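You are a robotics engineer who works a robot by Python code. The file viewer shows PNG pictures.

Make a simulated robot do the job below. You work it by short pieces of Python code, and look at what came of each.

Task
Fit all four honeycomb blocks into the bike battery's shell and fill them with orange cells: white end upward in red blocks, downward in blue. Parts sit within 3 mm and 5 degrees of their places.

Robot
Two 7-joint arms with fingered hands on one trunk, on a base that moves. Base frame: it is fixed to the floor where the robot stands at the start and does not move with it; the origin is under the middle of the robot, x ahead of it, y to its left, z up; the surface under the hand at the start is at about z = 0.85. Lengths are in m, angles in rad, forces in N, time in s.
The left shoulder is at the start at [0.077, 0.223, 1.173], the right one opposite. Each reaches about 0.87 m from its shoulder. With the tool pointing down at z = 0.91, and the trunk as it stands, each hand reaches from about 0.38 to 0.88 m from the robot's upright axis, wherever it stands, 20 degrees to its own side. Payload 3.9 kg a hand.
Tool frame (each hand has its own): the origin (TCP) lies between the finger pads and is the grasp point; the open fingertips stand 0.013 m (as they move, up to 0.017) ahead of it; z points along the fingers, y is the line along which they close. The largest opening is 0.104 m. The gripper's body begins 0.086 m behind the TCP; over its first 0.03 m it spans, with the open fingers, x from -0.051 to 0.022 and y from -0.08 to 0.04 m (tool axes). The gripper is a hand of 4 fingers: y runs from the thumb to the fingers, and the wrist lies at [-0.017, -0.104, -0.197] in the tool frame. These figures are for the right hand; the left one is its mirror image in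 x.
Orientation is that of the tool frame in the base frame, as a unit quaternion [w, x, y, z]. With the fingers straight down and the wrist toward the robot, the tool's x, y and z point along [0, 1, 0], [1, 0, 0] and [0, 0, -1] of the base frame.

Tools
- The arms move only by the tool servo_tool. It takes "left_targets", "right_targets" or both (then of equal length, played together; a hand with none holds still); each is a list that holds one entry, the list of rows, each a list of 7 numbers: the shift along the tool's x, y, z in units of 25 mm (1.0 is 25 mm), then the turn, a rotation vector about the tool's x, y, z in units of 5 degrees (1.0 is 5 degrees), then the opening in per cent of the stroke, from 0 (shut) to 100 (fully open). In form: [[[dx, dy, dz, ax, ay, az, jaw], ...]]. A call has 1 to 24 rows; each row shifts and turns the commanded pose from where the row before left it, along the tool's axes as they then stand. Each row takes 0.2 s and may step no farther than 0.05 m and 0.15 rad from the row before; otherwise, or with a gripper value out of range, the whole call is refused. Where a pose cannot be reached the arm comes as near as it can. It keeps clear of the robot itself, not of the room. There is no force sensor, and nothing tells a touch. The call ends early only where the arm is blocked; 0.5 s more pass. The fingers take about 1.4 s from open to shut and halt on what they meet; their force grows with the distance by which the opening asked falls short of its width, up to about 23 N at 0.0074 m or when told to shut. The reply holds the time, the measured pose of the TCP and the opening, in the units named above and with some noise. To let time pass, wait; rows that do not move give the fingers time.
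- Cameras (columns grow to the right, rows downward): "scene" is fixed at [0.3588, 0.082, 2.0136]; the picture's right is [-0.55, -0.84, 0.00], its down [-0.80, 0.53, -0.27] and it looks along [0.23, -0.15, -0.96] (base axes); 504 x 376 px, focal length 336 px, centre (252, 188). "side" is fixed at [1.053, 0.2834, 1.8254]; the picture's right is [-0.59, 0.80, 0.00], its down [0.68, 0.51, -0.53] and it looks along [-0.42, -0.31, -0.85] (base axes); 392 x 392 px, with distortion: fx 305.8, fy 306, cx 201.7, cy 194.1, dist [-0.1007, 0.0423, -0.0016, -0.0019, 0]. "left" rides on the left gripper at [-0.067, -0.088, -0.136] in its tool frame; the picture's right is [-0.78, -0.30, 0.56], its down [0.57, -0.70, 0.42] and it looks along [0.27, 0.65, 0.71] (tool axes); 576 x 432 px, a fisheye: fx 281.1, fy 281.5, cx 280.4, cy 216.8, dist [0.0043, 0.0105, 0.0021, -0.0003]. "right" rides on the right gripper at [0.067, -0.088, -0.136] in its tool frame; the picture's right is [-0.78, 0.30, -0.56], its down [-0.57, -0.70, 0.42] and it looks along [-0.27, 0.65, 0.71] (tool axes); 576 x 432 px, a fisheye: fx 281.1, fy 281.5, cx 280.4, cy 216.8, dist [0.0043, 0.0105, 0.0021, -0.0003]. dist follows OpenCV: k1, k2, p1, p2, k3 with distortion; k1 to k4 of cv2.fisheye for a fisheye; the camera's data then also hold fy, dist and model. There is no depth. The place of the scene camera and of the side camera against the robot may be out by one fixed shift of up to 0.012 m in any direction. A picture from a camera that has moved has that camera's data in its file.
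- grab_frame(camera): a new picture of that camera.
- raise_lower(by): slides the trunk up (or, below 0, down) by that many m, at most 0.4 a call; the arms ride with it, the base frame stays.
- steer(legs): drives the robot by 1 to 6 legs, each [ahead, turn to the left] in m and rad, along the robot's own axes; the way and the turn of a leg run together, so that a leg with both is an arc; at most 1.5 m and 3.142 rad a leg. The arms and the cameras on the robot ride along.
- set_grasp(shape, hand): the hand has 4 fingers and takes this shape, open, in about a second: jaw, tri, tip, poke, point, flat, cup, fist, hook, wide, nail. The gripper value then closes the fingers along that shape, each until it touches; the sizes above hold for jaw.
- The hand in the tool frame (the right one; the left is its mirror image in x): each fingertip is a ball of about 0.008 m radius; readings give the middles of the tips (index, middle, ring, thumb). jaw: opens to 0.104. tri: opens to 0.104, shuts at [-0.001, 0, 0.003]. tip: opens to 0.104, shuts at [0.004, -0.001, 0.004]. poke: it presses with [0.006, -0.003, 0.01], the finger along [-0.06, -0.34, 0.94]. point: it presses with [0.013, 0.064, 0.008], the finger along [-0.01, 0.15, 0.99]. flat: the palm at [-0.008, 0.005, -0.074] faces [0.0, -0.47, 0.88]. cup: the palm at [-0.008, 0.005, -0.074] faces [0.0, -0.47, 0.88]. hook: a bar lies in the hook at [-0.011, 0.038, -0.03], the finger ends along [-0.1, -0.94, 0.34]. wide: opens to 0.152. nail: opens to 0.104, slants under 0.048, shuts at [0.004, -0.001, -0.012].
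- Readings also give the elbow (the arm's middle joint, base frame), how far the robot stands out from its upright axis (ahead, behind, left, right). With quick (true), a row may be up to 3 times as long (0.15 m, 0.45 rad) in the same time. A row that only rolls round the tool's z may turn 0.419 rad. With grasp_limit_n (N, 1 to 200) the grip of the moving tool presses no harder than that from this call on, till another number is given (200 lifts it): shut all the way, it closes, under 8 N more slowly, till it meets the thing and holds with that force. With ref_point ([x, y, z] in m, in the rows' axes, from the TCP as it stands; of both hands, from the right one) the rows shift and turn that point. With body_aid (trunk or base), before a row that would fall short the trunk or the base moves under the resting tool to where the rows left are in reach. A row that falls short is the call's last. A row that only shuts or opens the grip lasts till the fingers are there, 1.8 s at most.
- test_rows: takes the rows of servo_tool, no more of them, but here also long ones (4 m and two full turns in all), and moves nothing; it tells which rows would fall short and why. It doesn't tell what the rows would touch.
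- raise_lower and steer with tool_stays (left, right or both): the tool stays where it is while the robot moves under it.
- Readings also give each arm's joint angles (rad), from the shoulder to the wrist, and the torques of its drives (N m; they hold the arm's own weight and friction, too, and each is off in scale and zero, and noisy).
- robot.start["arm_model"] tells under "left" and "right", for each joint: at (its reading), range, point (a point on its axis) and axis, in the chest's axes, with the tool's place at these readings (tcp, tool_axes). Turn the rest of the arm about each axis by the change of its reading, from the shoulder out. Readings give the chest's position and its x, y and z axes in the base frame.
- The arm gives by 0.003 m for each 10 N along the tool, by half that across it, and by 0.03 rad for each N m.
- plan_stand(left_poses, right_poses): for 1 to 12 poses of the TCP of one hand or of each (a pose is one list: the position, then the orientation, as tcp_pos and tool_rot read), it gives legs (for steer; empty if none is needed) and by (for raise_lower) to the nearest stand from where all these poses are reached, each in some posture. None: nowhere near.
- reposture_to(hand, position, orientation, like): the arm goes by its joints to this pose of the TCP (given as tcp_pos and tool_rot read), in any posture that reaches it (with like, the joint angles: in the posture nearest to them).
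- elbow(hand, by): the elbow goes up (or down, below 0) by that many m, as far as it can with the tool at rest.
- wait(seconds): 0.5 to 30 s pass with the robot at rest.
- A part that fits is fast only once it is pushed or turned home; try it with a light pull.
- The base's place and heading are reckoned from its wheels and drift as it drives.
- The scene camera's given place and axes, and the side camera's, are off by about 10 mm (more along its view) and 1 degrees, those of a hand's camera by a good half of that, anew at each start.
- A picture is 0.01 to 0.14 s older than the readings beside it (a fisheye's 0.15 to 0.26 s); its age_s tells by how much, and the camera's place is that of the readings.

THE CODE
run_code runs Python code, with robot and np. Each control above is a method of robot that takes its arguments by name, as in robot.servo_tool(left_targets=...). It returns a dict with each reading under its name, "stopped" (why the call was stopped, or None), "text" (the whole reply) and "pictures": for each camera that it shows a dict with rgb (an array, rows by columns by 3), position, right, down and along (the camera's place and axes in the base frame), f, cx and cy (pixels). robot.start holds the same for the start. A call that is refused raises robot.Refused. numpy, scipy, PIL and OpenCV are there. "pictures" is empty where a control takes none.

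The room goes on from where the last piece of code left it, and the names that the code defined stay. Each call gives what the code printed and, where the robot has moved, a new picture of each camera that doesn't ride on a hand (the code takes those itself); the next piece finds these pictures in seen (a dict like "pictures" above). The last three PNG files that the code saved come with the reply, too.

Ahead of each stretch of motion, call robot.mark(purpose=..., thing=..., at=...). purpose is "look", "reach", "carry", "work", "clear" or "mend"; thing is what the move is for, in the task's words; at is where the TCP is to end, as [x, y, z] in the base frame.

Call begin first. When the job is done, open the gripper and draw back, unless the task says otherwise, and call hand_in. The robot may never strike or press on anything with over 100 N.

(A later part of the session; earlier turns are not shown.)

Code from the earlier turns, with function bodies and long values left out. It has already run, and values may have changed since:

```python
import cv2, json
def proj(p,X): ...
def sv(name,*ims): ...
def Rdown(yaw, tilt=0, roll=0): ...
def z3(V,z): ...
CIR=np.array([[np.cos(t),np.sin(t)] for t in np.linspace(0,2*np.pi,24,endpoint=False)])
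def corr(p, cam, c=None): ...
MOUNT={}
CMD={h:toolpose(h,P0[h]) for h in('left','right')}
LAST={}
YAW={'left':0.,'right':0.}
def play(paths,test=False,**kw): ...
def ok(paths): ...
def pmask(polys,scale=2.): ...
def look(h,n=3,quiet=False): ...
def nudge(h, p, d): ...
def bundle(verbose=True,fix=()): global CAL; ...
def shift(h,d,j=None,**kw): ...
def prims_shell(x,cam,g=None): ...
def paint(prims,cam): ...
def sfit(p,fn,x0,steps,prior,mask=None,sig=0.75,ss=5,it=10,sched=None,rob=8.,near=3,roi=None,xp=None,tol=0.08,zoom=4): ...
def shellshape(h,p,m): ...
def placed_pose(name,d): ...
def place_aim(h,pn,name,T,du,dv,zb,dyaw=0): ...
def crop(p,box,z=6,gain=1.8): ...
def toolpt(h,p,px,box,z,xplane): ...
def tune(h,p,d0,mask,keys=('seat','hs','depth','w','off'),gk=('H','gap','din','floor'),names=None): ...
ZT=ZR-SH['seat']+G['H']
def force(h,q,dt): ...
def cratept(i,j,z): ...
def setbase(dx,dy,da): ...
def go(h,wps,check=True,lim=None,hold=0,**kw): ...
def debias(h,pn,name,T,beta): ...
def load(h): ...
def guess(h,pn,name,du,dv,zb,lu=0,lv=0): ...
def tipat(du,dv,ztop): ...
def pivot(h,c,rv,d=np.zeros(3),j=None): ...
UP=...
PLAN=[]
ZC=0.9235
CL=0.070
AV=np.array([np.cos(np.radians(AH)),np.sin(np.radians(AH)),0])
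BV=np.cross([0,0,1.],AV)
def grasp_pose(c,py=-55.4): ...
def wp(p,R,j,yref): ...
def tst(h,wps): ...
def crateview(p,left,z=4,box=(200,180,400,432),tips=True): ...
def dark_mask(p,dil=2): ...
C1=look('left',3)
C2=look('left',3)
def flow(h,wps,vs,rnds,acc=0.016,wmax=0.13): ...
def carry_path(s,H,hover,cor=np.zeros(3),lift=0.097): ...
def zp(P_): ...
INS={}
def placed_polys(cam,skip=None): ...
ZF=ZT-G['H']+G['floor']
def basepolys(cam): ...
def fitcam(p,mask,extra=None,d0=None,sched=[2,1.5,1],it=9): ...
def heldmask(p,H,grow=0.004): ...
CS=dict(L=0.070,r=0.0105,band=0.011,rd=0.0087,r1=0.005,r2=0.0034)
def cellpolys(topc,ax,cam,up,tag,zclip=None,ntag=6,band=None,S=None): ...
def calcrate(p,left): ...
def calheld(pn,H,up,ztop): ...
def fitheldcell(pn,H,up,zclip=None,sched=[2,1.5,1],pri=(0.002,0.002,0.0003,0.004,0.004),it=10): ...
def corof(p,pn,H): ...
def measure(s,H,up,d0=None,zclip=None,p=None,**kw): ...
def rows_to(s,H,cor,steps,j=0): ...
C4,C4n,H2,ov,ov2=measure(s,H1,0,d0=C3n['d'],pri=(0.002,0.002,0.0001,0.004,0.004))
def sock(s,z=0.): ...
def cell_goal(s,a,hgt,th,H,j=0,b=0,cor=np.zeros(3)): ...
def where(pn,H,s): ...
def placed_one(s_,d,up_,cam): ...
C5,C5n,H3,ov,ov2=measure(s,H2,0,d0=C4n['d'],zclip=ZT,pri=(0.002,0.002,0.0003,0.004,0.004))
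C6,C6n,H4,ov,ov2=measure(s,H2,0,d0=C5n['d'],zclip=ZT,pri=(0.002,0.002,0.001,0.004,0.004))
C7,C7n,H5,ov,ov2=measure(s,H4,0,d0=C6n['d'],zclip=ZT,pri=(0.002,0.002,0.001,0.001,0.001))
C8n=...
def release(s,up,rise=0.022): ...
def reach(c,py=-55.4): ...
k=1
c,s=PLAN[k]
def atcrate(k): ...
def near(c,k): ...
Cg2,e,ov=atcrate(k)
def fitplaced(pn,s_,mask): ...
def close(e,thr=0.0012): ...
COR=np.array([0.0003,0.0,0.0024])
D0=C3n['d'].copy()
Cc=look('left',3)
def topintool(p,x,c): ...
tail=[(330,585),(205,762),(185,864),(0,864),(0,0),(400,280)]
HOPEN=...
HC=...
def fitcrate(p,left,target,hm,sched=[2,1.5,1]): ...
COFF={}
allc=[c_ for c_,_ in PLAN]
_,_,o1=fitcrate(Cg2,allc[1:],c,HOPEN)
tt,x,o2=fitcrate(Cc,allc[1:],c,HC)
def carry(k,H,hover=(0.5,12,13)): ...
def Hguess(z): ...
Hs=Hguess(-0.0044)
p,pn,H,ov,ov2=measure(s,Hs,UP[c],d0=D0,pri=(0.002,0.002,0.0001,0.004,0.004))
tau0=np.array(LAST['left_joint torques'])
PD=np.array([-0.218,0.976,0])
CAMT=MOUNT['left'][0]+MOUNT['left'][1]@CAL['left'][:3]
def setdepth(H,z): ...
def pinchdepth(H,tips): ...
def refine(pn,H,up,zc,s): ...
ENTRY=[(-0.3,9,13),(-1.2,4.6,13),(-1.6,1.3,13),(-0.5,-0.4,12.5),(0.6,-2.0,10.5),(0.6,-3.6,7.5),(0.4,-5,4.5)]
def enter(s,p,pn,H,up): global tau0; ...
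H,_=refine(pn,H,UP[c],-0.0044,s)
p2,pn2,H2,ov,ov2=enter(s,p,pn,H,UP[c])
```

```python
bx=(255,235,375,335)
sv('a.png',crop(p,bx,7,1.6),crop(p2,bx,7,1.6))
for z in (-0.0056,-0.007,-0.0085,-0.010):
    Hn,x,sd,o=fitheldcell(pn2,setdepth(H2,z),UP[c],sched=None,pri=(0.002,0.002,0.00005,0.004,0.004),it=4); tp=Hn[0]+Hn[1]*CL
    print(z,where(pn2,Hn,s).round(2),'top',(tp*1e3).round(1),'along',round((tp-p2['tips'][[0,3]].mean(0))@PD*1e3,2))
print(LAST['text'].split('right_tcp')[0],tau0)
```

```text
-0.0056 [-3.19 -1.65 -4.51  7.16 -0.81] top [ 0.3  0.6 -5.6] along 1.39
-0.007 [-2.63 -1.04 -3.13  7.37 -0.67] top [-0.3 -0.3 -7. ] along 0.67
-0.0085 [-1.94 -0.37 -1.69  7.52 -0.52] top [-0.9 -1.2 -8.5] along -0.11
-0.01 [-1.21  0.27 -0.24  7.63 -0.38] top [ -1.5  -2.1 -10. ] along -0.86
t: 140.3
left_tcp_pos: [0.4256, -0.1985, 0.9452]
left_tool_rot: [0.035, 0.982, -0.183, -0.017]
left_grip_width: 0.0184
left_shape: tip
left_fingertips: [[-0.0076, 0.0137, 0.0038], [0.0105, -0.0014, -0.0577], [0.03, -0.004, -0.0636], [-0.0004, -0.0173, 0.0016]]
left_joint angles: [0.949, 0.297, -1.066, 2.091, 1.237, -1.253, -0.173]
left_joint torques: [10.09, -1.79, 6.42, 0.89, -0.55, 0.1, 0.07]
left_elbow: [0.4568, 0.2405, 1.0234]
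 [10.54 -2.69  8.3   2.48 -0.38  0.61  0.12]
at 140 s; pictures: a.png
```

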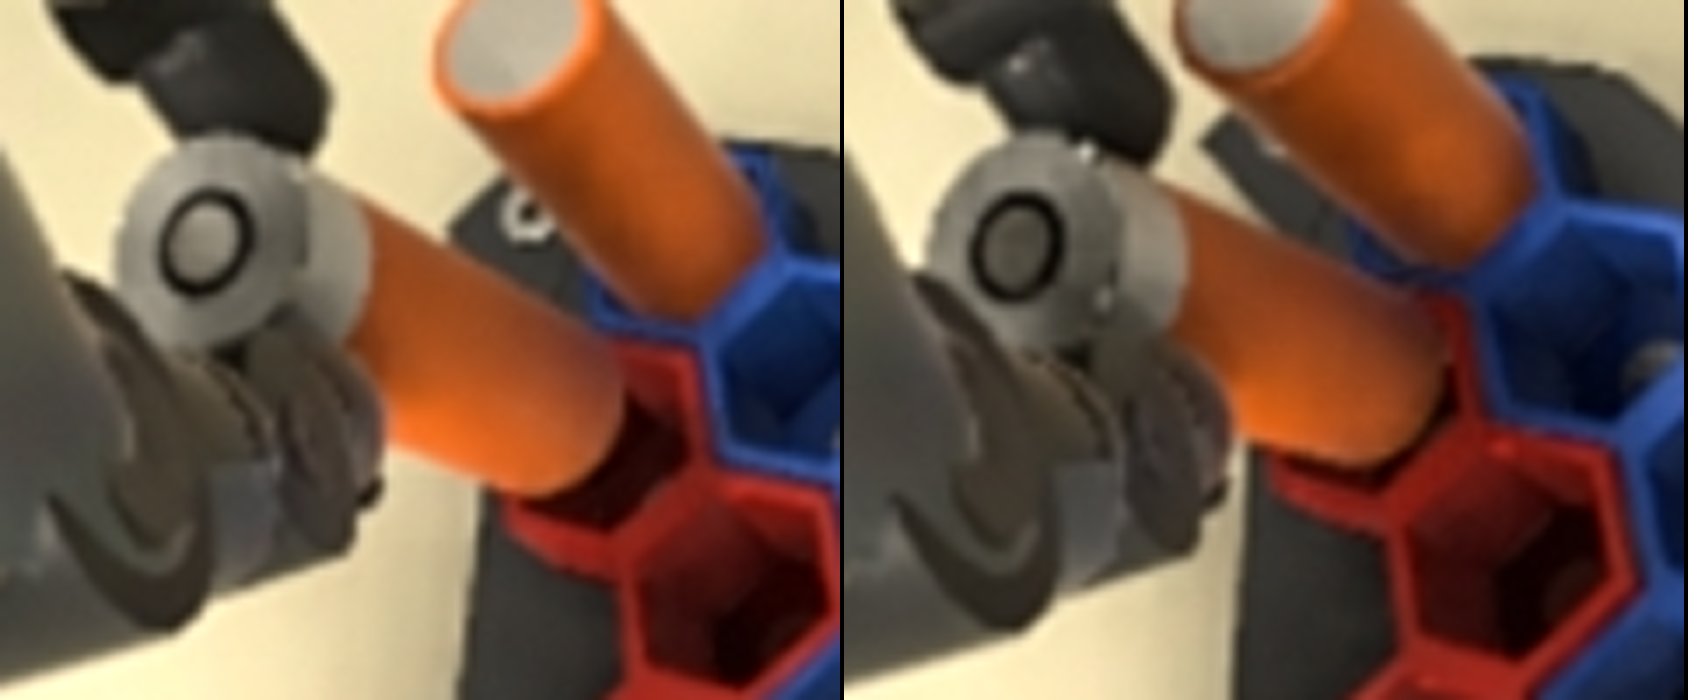

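```python
def sidepolys(topc,ax,cam,up,tag,z0,z1,ntag=6):
    # the part of the side between the heights z0 (upper) and z1 (lower)
    L,r,band=CS['L'],CS['r'],CS['band']
    e1=cam-topc; e1=e1-ax*(e1@ax); D=np.linalg.norm(e1); e1/=D; e2=np.cross(ax,e1); am=np.arccos(r/D); out=[]; edges=np.linspace(-am,am,ntag+1)
    for s0,s1,n in ([(0,band,'w'),(band,L,'o')] if up else [(0,L-band,'o'),(L-band,L,'w')]):
        for k in range(ntag):
            a=np.linspace(edges[k],edges[k+1],1+18//ntag); P_=topc+r*(np.cos(a)[:,None]*e1+np.sin(a)[:,None]*e2)
            hi=np.clip((P_[:,2]-z0)/ax[2],s0,s1); lo=np.clip((P_[:,2]-z1)/ax[2],s0,s1)
            if (lo-hi).max()>1e-5: out.append((np.vstack([P_-hi[:,None]*ax,(P_-lo[:,None]*ax)[::-1]]),tag+n+str(k)))
    return out
def scene_polys(cam,held=None,B=None):
    B=B or basepolys(cam); tops=[b for b in B if b[1].endswith('top')]; low=[]
    for s_,(d,up_) in INS.items():
        t=sock(s_,ZF+CL)+d[:3]; b=sock(s_,ZT-0.012); low+=sidepolys(t,(t-b)/np.linalg.norm(t-b),cam,up_,'p%d%d'%s_,ZT,ZT-0.005,3)
    hi=[]
    if held is not None:
        low+=sidepolys(*held[:2],cam,held[2],'h',ZT,ZT-0.006); hi=cellpolys(*held[:2],cam,held[2],'h',zclip=ZT)
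    return B+low+tops+placed_polys(cam)+hi
def fitheldcell(pn,H,up,zclip=None,sched=[2,1.5,1],pri=(0.002,0.002,0.0003,0.004,0.004),it=10):
    t,R=pn['tool']; q=corr(pn,'left'); cam=q['position']; B=basepolys(cam); top0=H[0]+H[1]*CL
    def un(x):
        tp=top0+x[:3]; ax=tp-(H[0]+np.r_[x[3:5],x[2]]); ax/=np.linalg.norm(ax); return tp,ax
    def fn(x):
        tp,ax=un(x); return q,scene_polys(cam,(t+R@tp,R@ax,up),B)
    m=HC*(1-heldmask(pn,H,0.005))
    x,cov,rms,ov=sfit(pn,fn,np.zeros(5),[2.5e-4]*5,list(pri),mask=m,sched=sched,roi=[260,240,365,325],it=it,zoom=7)
    tp,ax=un(x); return (tp-ax*CL,ax),x,np.r_[np.sqrt(np.diag(cov)),rms],ov
def fitcam(p,mask,extra=None,d0=None,sched=[2,1.5,1],it=9):
    def fn(x):
        q=corr(nudge('left',p,x),'left'); cam=q['position']; return q,scene_polys(cam)
    x,cov,rms,ov=sfit(p,fn,np.zeros(6) if d0 is None else d0,[2.5e-4]*3+[0.002]*3,[0.002]*3+[0.003]*3,mask=mask,sched=sched,xp=np.zeros(6),it=it,ss=4)
    pn=nudge('left',p,x); pn['d']=x; return pn,np.sqrt(np.diag(cov)),rms,ov
oo=[]
for z in (-0.0056,-0.007,-0.0085,-0.010):
    Hn,x,sd,o=fitheldcell(pn2,setdepth(H2,z),UP[c],sched=[1],pri=(0.002,0.002,0.00005,0.004,0.004),it=6); tp=Hn[0]+Hn[1]*CL; oo.append(o)
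    print(z,where(pn2,Hn,s).round(2),'top',(tp*1e3).round(1),'along',round((tp-p2['tips'][[0,3]].mean(0))@PD*1e3,2),round(sd[-1],2))
sv_=dict(INS); INS.clear()
for nm,pp in (('C4',C4n),('C5',C5n),('C6',C6n),('C7',C7n),('C8',C8n)):
  for z in (-0.0026,-0.004):
    Hn,x,sd,o=fitheldcell(pp,setdepth((np.array([-0.0043,-0.0027,0.0666]),np.array([-0.004,0.023,-1])),z),0,sched=[1],pri=(0.002,0.002,0.00005,0.004,0.004),it=6)
    print(nm,z,where(pp,Hn,(5,0)).round(2),(Hn[0]*1e3).round(1),round(sd[-1],2))
  if nm=='C5': oo[1]=o
INS.update(sv_)
sv('a.png',oo[2],oo[1])
```

```text
-0.0056 [-3.64 -2.07 -4.46  7.53 -0.48] top [ 0.3  0.6 -5.6] along 1.39 4.09
-0.007 [-2.93 -1.22 -3.1   7.62 -0.54] top [-0.3 -0.3 -7. ] along 0.67 4.07
-0.0085 [-2.47 -0.9  -1.63  7.96 -0.11] top [-0.9 -1.2 -8.5] along -0.09 4.03
-0.01 [-1.52 -0.01 -0.21  7.87 -0.15] top [ -1.5  -2.1 -10. ] along -0.84 4.02
C4 -0.0026 [-2.75 -0.38  0.09 12.75  0.44] [-4.  -2.4 67.4] 3.81
C4 -0.004 [-2.07  0.11  1.34 12.99  0.58] [-4.4 -2.9 66. ] 3.81
C5 -0.0026 [ 1.32 -0.07 -4.35  4.72 -0.11] [-4.5 -2.7 67.4] 3.85
C5 -0.004 [ 1.61  0.15 -3.01  5.14  0.2 ] [-4.7 -2.9 66. ] 3.85
C6 -0.0026 [ -1.44  -1.31 -19.07   0.3    0.44] [-3.9 -1.6 67.4] 3.81
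C6 -0.004 [ -0.18   0.14 -17.7    0.    -0.09] [-5.  -3.1 66. ] 3.81
C7 -0.0026 [ -0.99  -0.73 -23.27  -0.2   -0.15] [-4.6 -2.5 67.4] 3.75
C7 -0.004 [  0.2    0.68 -21.89  -0.56  -0.71] [-5.7 -4.  65.9] 3.72
C8 -0.0026 [ -0.57  -0.23 -25.18  -0.79   0.18] [-4.  -2.8 67.3] 3.38
C8 -0.004 [ -0.84  -0.58 -23.81  -0.05   0.98] [-3.7 -2.4 66. ] 3.39
at 140 s; pictures: a.png
```

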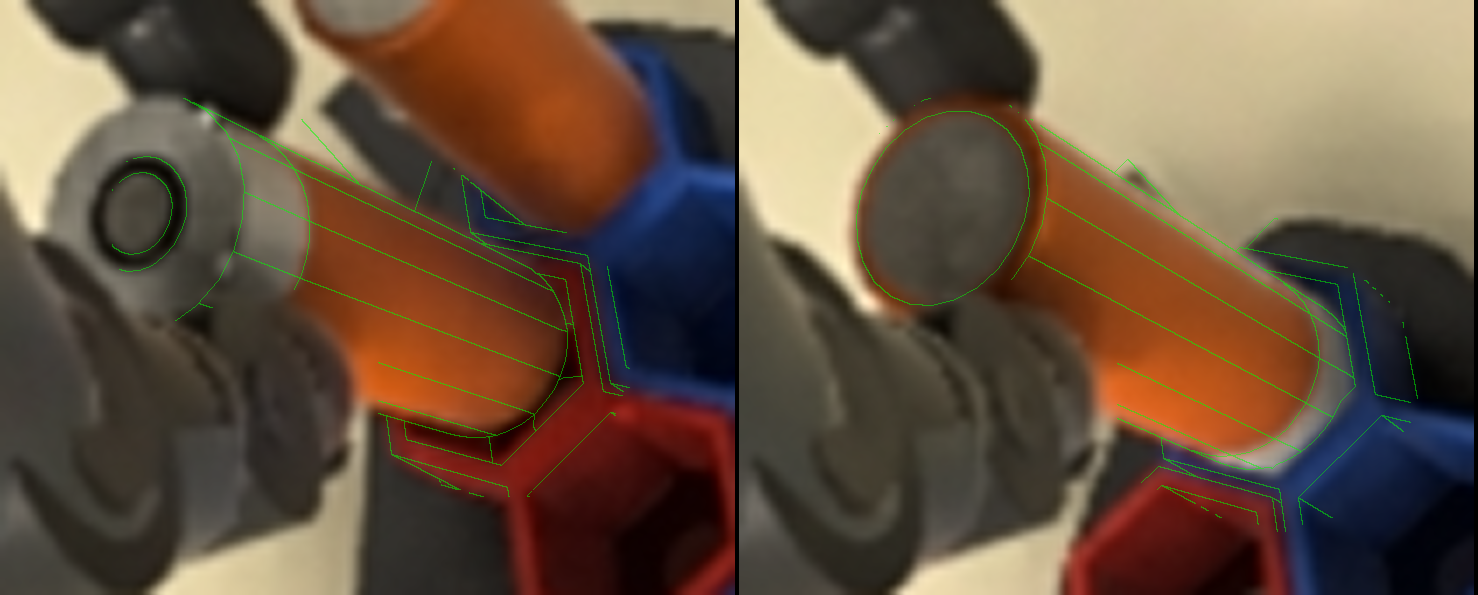

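```python
robot.mark(purpose='mend',thing='orange cell standing on the rim of its red socket',at=cell_goal(s,0,-9,0,H)[0].tolist())
shift('left',np.array([0,0,0.003])+AV*0.0008,n=2,hold=2); print('load',load('left').round(1))
p3=look('left',4); pn3,sd,rms,ov=fitcam(p3,HC*heldmask(p3,H2),d0=pn['d']); print((pn3['d'][:3]*1e3).round(2),np.degrees(pn3['d'][3:]).round(2))
oo=[]
for z in (-0.0056,-0.007,-0.0085):
    Hn,x,sd,o=fitheldcell(pn3,setdepth(H2,z),UP[c],sched=[2,1.5,1],pri=(0.002,0.002,0.00005,0.004,0.004),it=8); tp=Hn[0]+Hn[1]*CL; oo.append(o)
    print(z,where(pn3,Hn,s).round(2),'top',(tp*1e3).round(1),'bot',(Hn[0]*1e3).round(1),'along',round((tp-p3['tips'][[0,3]].mean(0))@PD*1e3,2),round(sd[-1],2))
sv('a.png',oo[1],crop(p3,bx,6,1.6))
```

```text
load [ 0.2 -1.   2.1]
left cmd [ 0.4261 -0.1979  0.9443] meas-cmd mm [-0.6 -0.6  1.8] read-cmd [-0.5 -0.2  1.4] deg [-0.43 -0.24  0.01] w 0.0183 tips [[-0.0076, 0.0137, 0.0038], [-0.0004, -0.0173, 0.0016]]
[-1.26  0.55  0.88] [-0.31 -0.38  0.11]
-0.0056 [-4.03 -2.29 -2.84  7.15 -0.15] top [ 0.5  0.9 -5.6] bot [-1.1  4.4 64.3] along 1.63 3.76
-0.007 [-3.43 -1.79 -1.49  7.31  0.07] top [-0.  0. -7.] bot [-1.4  3.8 62.9] along 0.92 3.77
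-0.0085 [-2.96 -1.16 -0.    7.63  0.21] top [-0.6 -0.9 -8.5] bot [-1.9  3.3 61.4] along 0.14 3.74
at 141 s; pictures: scene, side, a.png
```

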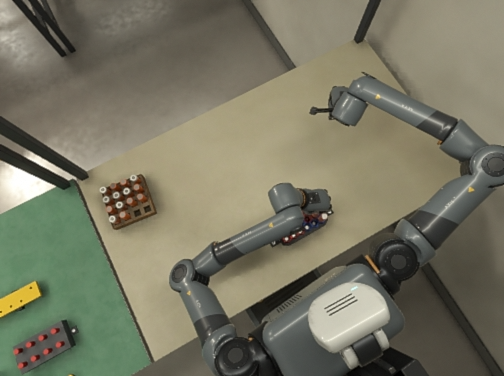

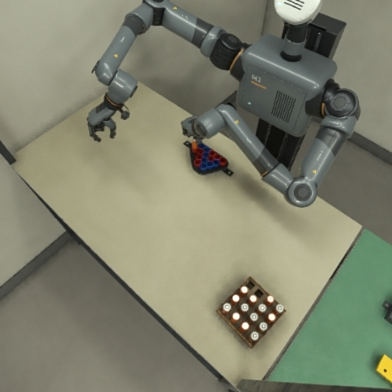

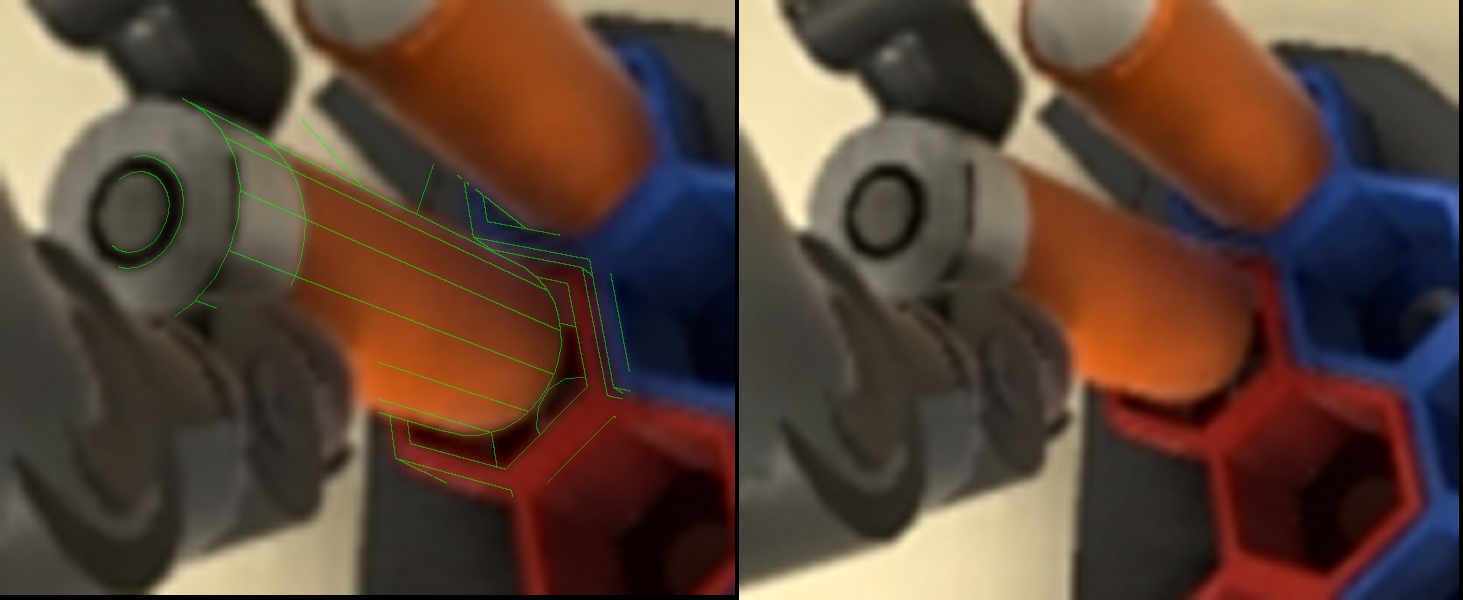

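```python
H3,x,sd,o=fitheldcell(pn3,setdepth(Hn,-0.008),UP[c],sched=[1],pri=(0.002,0.002,0.00005,0.004,0.004),it=5); print(where(pn3,H3,s).round(2))
cor=np.array([0.0003,0.0003,0.0012])
pth=rows_to(s,H3,cor,[(-2.6,2.5,8.5),(-2.2,5.0,11.5),(-1.8,5.5,14.3),(-1.6,5.0,15)]); ok({'left':pth})
play({'left':pth+[pth[-1]]*2}); print('load',load('left').round(1))
p4,pn4,H4,ov,ov2=measure(s,H3,UP[c],d0=pn['d'],pri=(0.002,0.002,0.0001,0.004,0.004)); print('pinch depth',pinchdepth(H4,p4['tips']),'cor',corof(p4,pn4,H4))
sv('a.png',ov2,crop(p4,bx,6,1.6))
```

```text
[-3.24 -1.12 -0.49  7.62 -0.06]
load [ 1.   0.1 -0.5]
left cmd [ 0.4297 -0.1897  0.9481] meas-cmd mm [-0.7  0.5  2.6] read-cmd [ 0.7 -1.4  0.8] deg [0.01 0.08 0.04] w 0.018 tips [[-0.0076, 0.0137, 0.0038], [-0.0004, -0.0173, 0.0016]]
cam mm [-1.1   1.19  1.5 ] deg [-0.38 -0.5   0.19] rms 4.0 | held dx [-0.19  0.18  0.03  0.22 -1.2 ] top [-0.6 -0.4 -8. ] vs tips [  3.4   1.4 -10.7]
   a,b,h,lean a,b: [-0.51 -0.17  5.13 13.84  0.71] | in tool [-1.8  2.4 62. ]
pinch depth -0.007724369584230842 cor [0.00045 0.0001  0.00167]
at 143 s; pictures: scene, side, a.png
```

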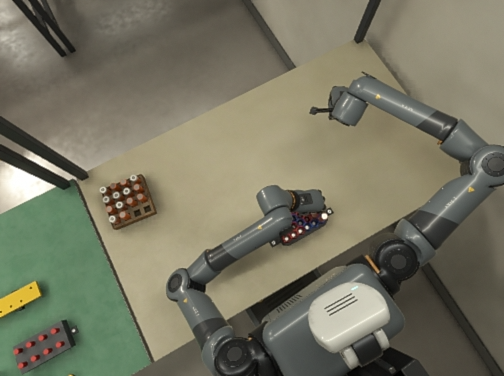

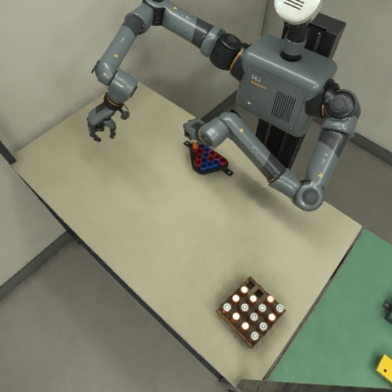

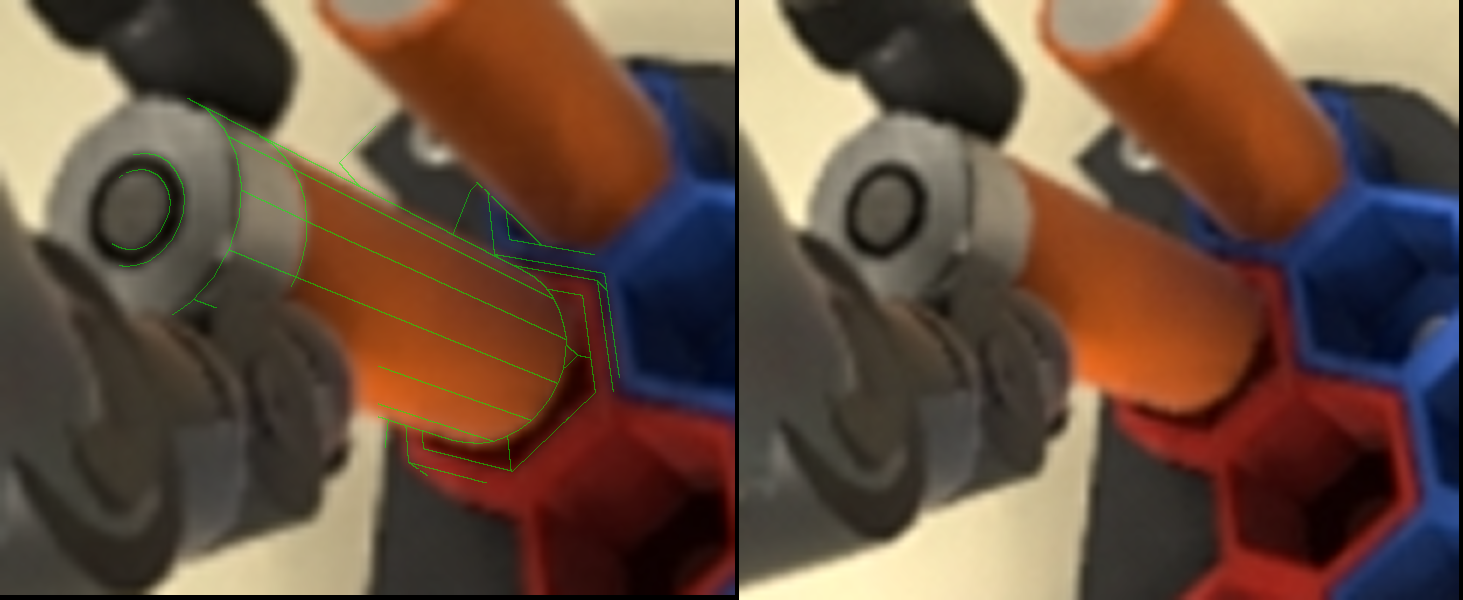

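```python
def trans_rows(w,steps,j=0.):
    p,R=CMD['left']; return [(p+(AV*(a-w[0])+BV*(0-w[1])+np.array([0,0,h-w[2]]))/1000,R,j,YAW['left']) for a,h in steps]
DIAG=[(-1.1,1.4),(0.5,0),(1.9,-1.4),(1.5,-2.9),(1.1,-4.2)]
w=where(pn4,H4,s); pth=trans_rows(w,[(-1.3,3.3)]+DIAG); ok({'left':pth}); tau0=np.array(LAST['left_joint torques'])
play({'left':pth+[pth[-1]]}); print('load',load('left').round(1))
p5,pn5,H5,ov,ov2=measure(s,H4,UP[c],d0=pn4['d'],pri=(0.002,0.002,0.0001,0.004,0.004)); print('cor',corof(p5,pn5,H4))
sv('a.png',ov2,crop(p5,bx,6,1.6))
```

```text
load [-0.9 -0.5  1.4]
left cmd [ 0.4305 -0.1883  0.9387] meas-cmd mm [ 0.3 -0.3  2.8] read-cmd [ 0.5 -1.7  1.1] deg [ 0.01  0.02 -0.09] w 0.018 tips [[-0.0076, 0.0137, 0.0038], [-0.0004, -0.0173, 0.0016]]
cam mm [-1.78  0.67  1.58] deg [-0.27 -0.6   0.18] rms 4.0 | held dx [ 0.03 -0.14 -0.06  2.19  2.  ] top [-0.6 -0.5 -8. ] vs tips [  3.4   1.3 -10.7]
   a,b,h,lean a,b: [-0.69 -2.36 -3.83 14.97  2.85] | in tool [ 0.4  4.4 61.8]
cor [-0.      -0.00014  0.00155]
at 144 s; pictures: scene, side, a.png
```

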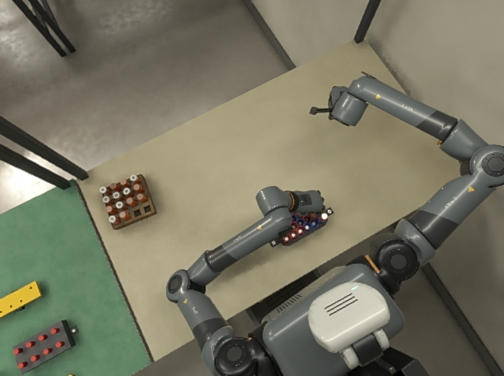

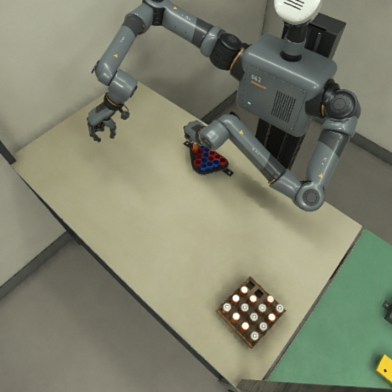

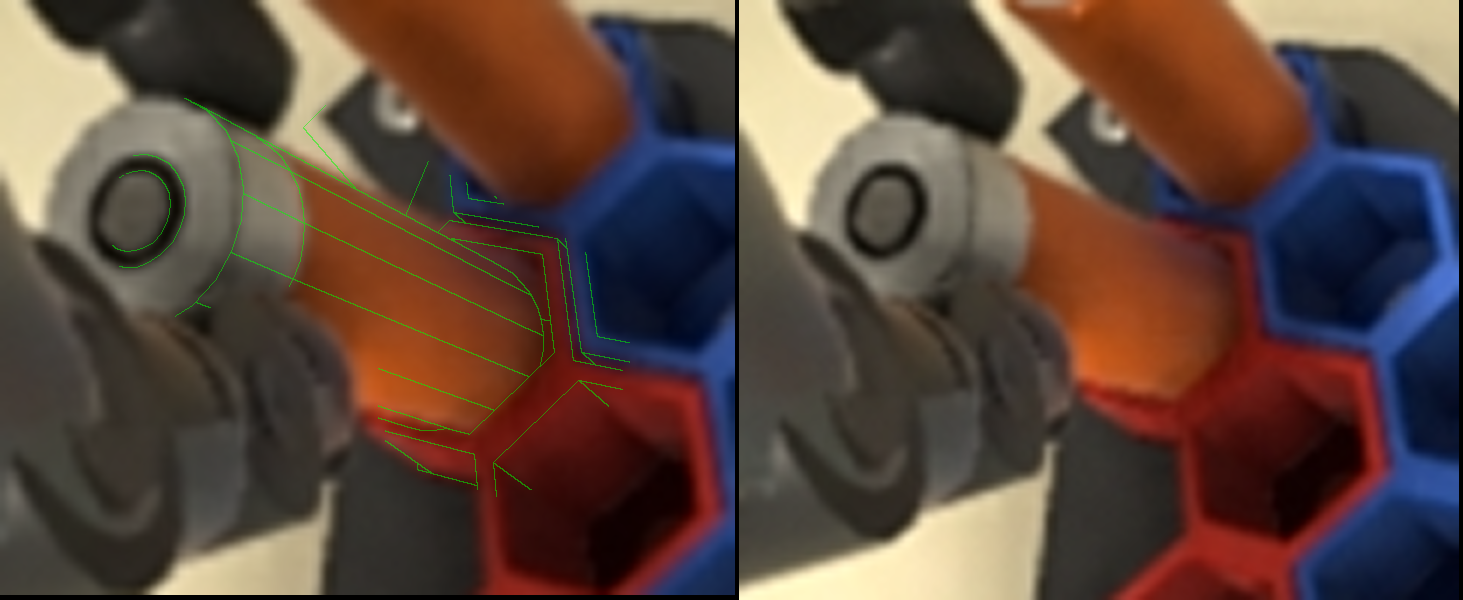

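```python
cor=corof(p5,pn5,H4)
robot.mark(purpose='carry',thing='orange cell, white end up, to a red block',at=cell_goal(s,0,-11,0,H4)[0].tolist())
pth=rows_to(s,H4,cor,[(1.1,-4.8,12),(1.0,-6,7.5),(0.8,-7.8,3),(0.6,-10,0.3),(0.5,-11,0)]); ok({'left':pth})
play({'left':pth+[pth[-1]]}); print('load',load('left').round(1))
p6,pn6,H6,ov,ov2=measure(s,H4,UP[c],d0=pn5['d'],pri=(0.002,0.002,0.0001,0.001,0.001)); print('cor',corof(p6,pn6,H4))
sv('a.png',ov2,crop(p6,(245,215,375,335),6,1.6))
```

```text
load [ 0.3 -1.  -0. ]
left cmd [ 0.4222 -0.2008  0.9339] meas-cmd mm [ 0.5 -0.1  2.1] read-cmd [ 0.1 -1.7  2.5] deg [-0.3  -0.01 -0.13] w 0.0141 tips [[-0.0082, 0.0151, 0.0038], [0.0006, -0.016, 0.0029]]
cam mm [-1.49  0.2   1.38] deg [-0.34 -0.72  0.19] rms 4.1 | held dx [ 0.56  0.88 -0.03  0.96  0.99] top [-0.   0.5 -8. ] vs tips [  3.8   0.9 -11.3]
   a,b,h,lean a,b: [ -0.4   -2.14 -11.08  -0.12   1.12] | in tool [-0.9  3.4 61.9]
cor [ 0.0007  -0.00083  0.00146]
at 146 s; pictures: scene, side, a.png
```

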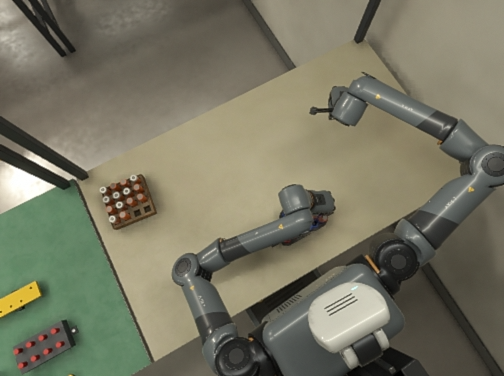

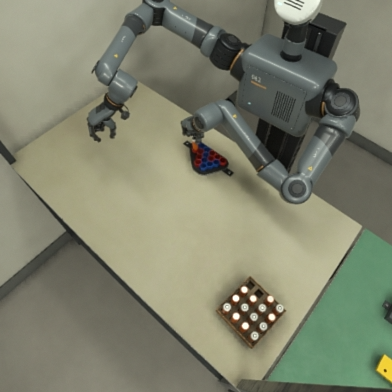

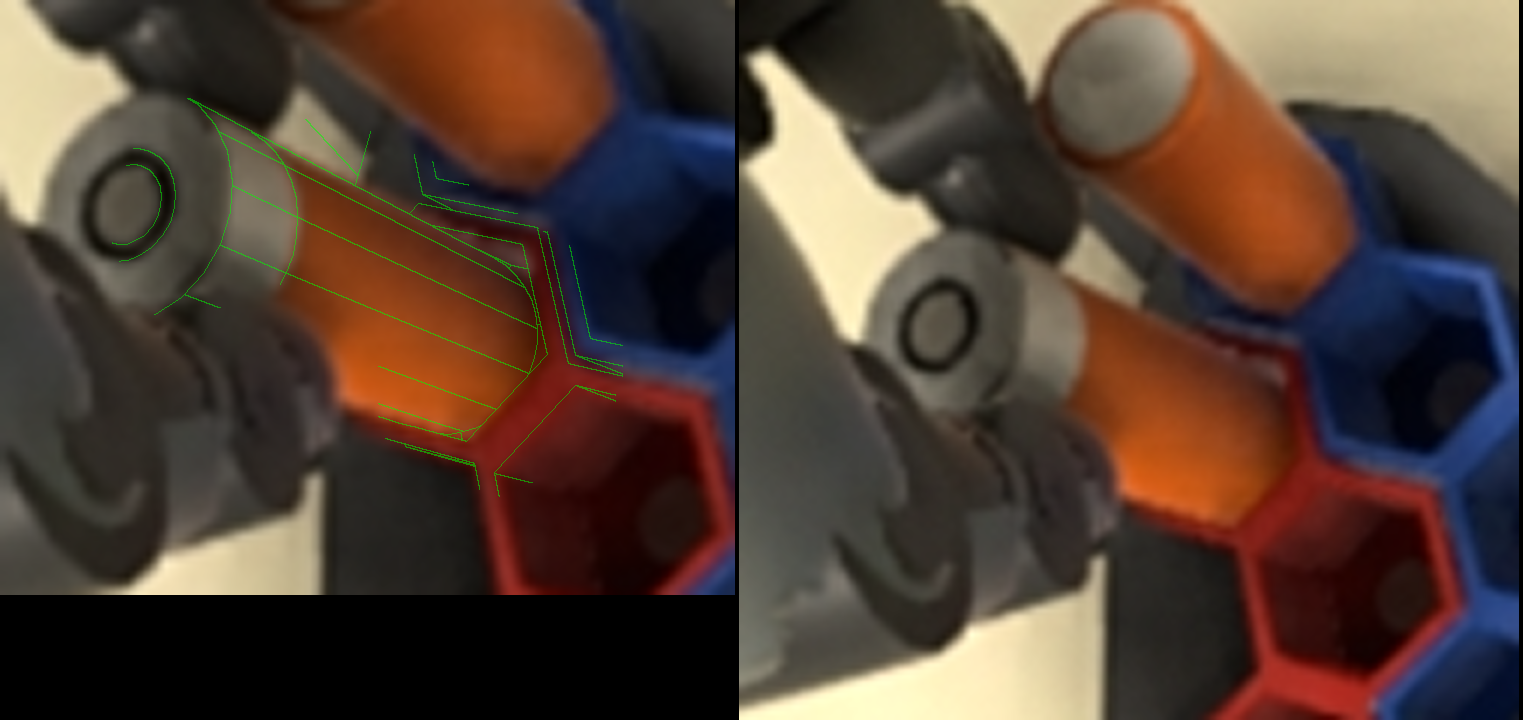

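```python
def release(s,up,rise=0.018):
    p,R=CMD['left']; y=YAW['left']; robot.mark(purpose='clear',thing='orange cell',at=(p+[0,0,rise]).tolist())
    play({'left':[(p,R,25.,y)]+[(p+[0,0,rise*k],R,j,y) for k,j in ((0.2,25.),(0.65,28.),(1.0,30.),(1.0,30.))]})
    INS[s]=(np.zeros(3),up)
def fitplaced(pn,s_,mask,zp=0.0001):
    q=corr(pn,'left'); cam=q['position']; B=basepolys(cam); up_=INS[s_][1]
    def fn(x):
        INS[s_]=(x[:3].copy(),up_); return q,scene_polys(cam,None,B)
    P_=np.vstack([sock(s_,z)+z3(CIR*0.017,0) for z in (ZT,ZF+CL+0.016)]); m=np.zeros((432,576),np.uint8); cv2.fillConvexPoly(m,cv2.convexHull(np.round(proj(q,P_)).astype(np.int32)),1); m=m*mask
    ys,xs=np.nonzero(m); roi=[xs.min()-4,ys.min()-4,min(576,xs.max()+5),min(432,ys.max()+5)]
    x,cov,rms,ov=sfit(pn,fn,np.zeros(3),[2.5e-4]*3,[0.003,0.003,zp],mask=m,sched=[2.5,2,1.5,1],roi=roi,it=9,zoom=6); INS[s_]=(x.copy(),up_)
    print('placed',s_,'top off mm',(x*1e3).round(2),'lean deg',np.degrees(np.hypot(*x[:2])/(ZF+CL-ZT+0.012)).round(1),'rms',round(float(rms),1)); return ov
def seated(s,d0=None):
    p=look('left',3); q=corr(p,'left'); P_=np.vstack([sock(s,z)+z3(CIR*0.015,0) for z in (ZT,ZF+CL+0.014)]); m=np.ones((432,576),np.uint8); cv2.fillConvexPoly(m,cv2.convexHull(np.round(proj(q,P_)).astype(np.int32)),0)
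    pn,sd,rms,o1=fitcam(p,HOPEN*m,d0=d0); print('cam',(pn['d'][:3]*1e3).round(2),np.degrees(pn['d'][3:]).round(2))
    return p,pn,o1,fitplaced(pn,s,HOPEN)
release(s,UP[c])
p7,pn7,o1,o2=seated(s)
sv('a.png',o2,o1)
```

```text
left cmd [ 0.4222 -0.2008  0.9519] meas-cmd mm [ 1.7 -0.9  2.2] read-cmd [ 2.4 -0.5  0.9] deg [-0.39 -0.03  0.01] w 0.0314 tips [[-0.0092, 0.0214, 0.0043], [-0.0012, -0.0248, 0.0029]]
cam [0.79 0.34 0.65] [-0.25 -0.27  0.09]
placed (4, 1) top off mm [-1.36  0.89 -0.05] lean deg 1.6 rms 4.2
at 148 s; pictures: scene, side, a.png
```

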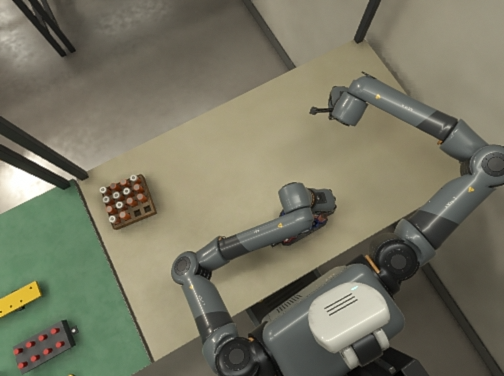

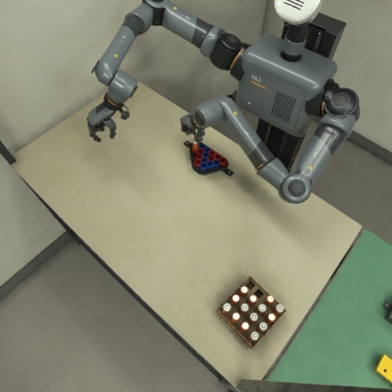

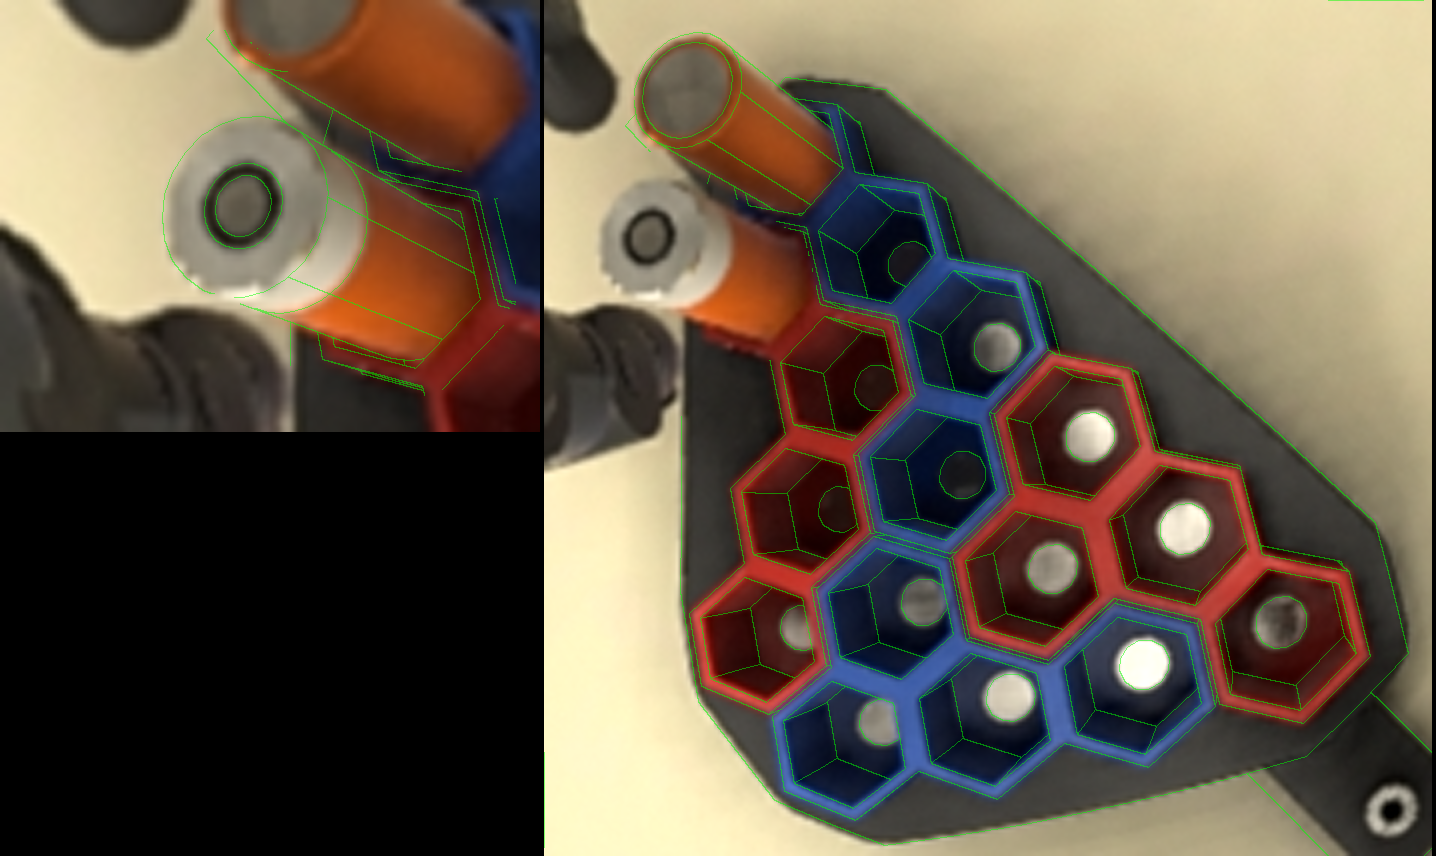

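```python
INS[s]=(np.zeros(3),UP[c])
TT0=np.array([-0.005,-0.0012,-0.0026]); GC=np.array([0.00095,-0.001,-0.0023]); YG=-42.4
def reach(k,yg=None):
    c=PLAN[k][0]; y=YG if yg is None else yg; g=cratept(*c,ZC)-Rdown(y)@TT0-GC; p=CMD['left'][0]; y0=YAW['left']
    a=p+AV*0.04; a[2]=0.98
    pth=flow('left',[(a,y0+3,30),(np.r_[g[:2],0.982],y,30),(g,y,30)],[0.04,0.047,0.024],[(0.02,0.05),(0.06,0.03)])
    ok({'left':pth}); robot.mark(purpose='reach',thing='orange cell, white end '+('up' if UP[c] else 'down'),at=g.tolist())
    play({'left':pth+[pth[-1]]*min(2,24-len(pth))}); print('rows',len(pth))
def atcrate(k,hm=None):
    c=PLAN[k][0]; p=look('left',3); tt,x,ov=fitcrate(p,allc[k:],c,HOPEN if hm is None else hm); e=-CMD['left'][1]@(tt-TT0)
    print('hand off its aim mm',(e*1e3).round(2),'tool',((tt-TT0)*1e3).round(2)); return p,tt,e,ov
k=2; c,s=PLAN[k]; reach(k)
pg,tt,e,ov=atcrate(k)
sv('a.png',ov)
```

```text
rows 19
left cmd [0.7739 0.3393 0.9232] meas-cmd mm [0.8 0.1 0.9] read-cmd [0.8 0.8 1.5] deg [ 0.09 -0.43 -0.3 ] w 0.0315 tips [[-0.0092, 0.0214, 0.0043], [-0.0012, -0.0248, 0.0029]]
crate fit mm [ 1.56  0.05 -0.64] deg [-0.12 -0.12  0.09] cell [0.03 0.14] rms 5.0 | top in tool [-6.1 -1.3 -0.8]
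hand off its aim mm [0.85 0.75 1.81] tool [-1.13 -0.12  1.81]
at 152 s; pictures: scene, side, a.png
```

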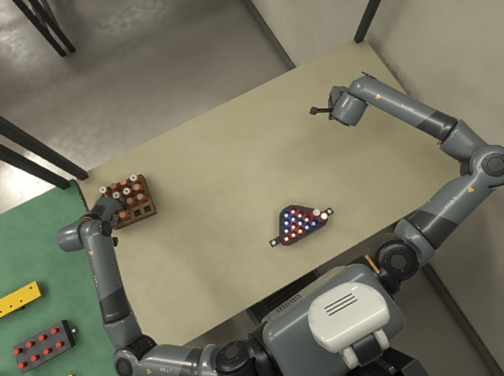

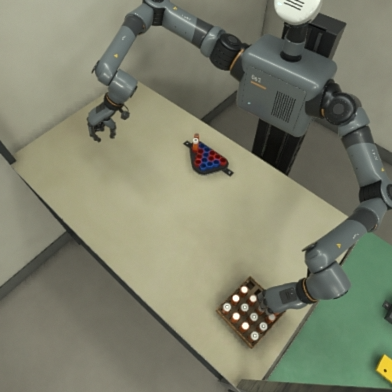

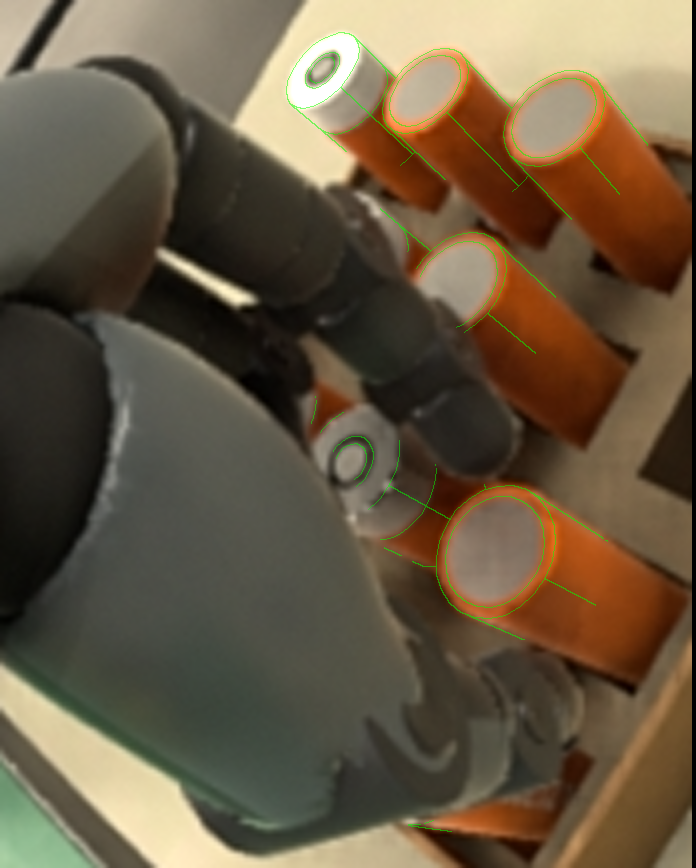

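```python
close(e*0.85)
pc,tc,_,ov=atcrate(k,HC)
sv('a.png',ov)
```

```text
closed w 0.0156 [[-0.0088, 0.0137, 0.0042], [0.0013, -0.0169, 0.0017]]
left cmd [0.7732 0.3387 0.9217] meas-cmd mm [ 0.8 -1.   1.5] read-cmd [ 1.2 -0.1  0.4] deg [ 0.11 -0.45 -0.06] w 0.0156 tips [[-0.0088, 0.0137, 0.0042], [0.0013, -0.0169, 0.0017]]
crate fit mm [ 1.23  0.3  -0.54] deg [-0.1  -0.03  0.17] cell [0.37 0.97] rms 4.9 | top in tool [-4.3 -1.  -2.3]
hand off its aim mm [-0.65 -0.38  0.3 ] tool [0.72 0.22 0.3 ]
at 154 s; pictures: scene, side, a.png
```

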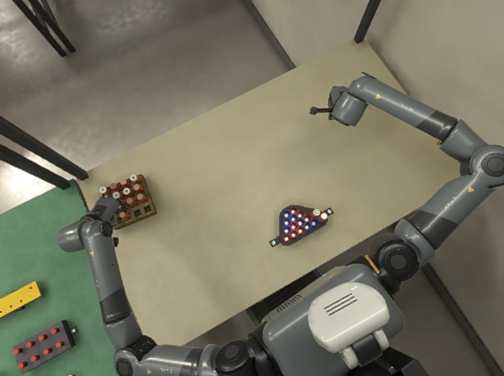

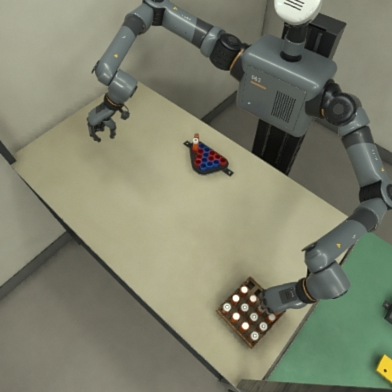

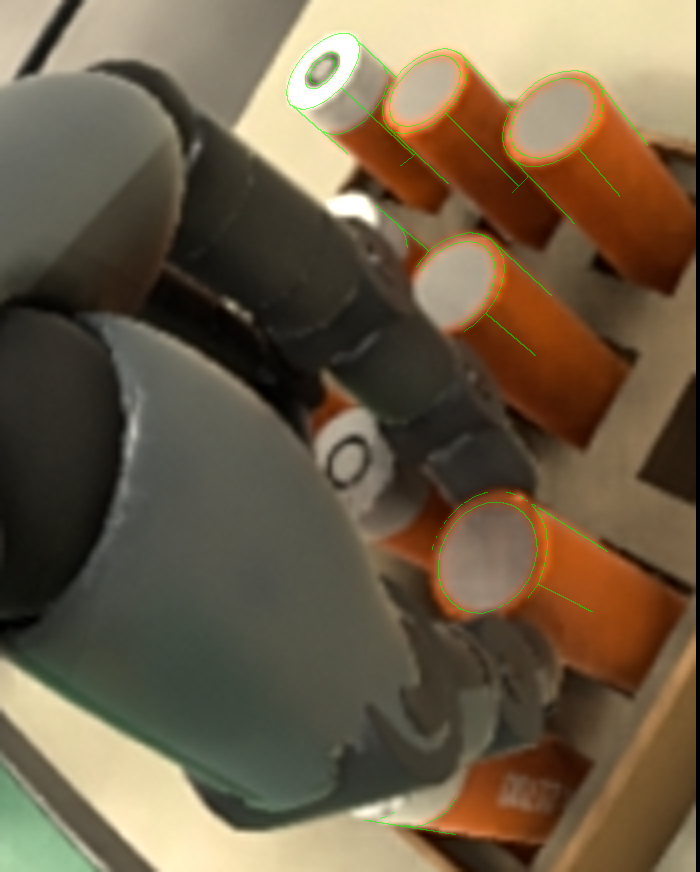

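```python
COR=np.array([0.0006,0.0002,0.0022]); HOV=(-0.5,9,15)
def Hguess(tc): return (np.array([tc[0]-0.0003,tc[1]-0.001,tc[2]-0.0008+CL]),np.array([0,0,-1.]))
def hover(k,tc):
    global D0
    c,s=PLAN[k]; Hs=Hguess(tc); carry(k,Hs,HOV)
    p,pn,H,ov,ov2=measure(s,Hs,UP[c],d0=D0,pri=(0.002,0.002,0.0001,0.004,0.004)); D0=pn['d']
    H,ov2=refine(pn,H,UP[c],tc[2],s); print('cor',(corof(p,pn,H)*1e3).round(2)); return p,pn,H,ov,ov2
p,pn,H,ov,ov2=hover(k,tc)
sv('a.png',ov2,ov)
```

```text
rows 21
left cmd [ 0.4113 -0.1755  0.956 ] meas-cmd mm [ 0.5 -0.5  3.3] read-cmd [ 0.1 -0.8  2.6] deg [-0.2  -0.01  0.12] w 0.0178 tips [[-0.0088, 0.0137, 0.0042], [-0.0002, -0.0176, 0.0015]]
cam mm [-1.39  0.22  2.16] deg [-0.4  -0.53  0.05] rms 3.9 | held dx [-1.35  0.07 -0.    0.06 -0.22] top [-5.9 -1.9 -3.1] vs tips [-1.4  0.  -5.9]
   a,b,h,lean a,b: [-1.46 -0.16  9.05 14.52  1.72] | in tool [-4.5 -2.2 66.9]
depth by pinch -2.3, by crate -3.2 -> a,b,h,lean: [-1.67 -0.33  8.73 14.54  1.9 ] in tool [-4.4 -2.  67.3]
cor [ 0.06 -0.86  2.29]
at 159 s; pictures: scene, side, a.png
```

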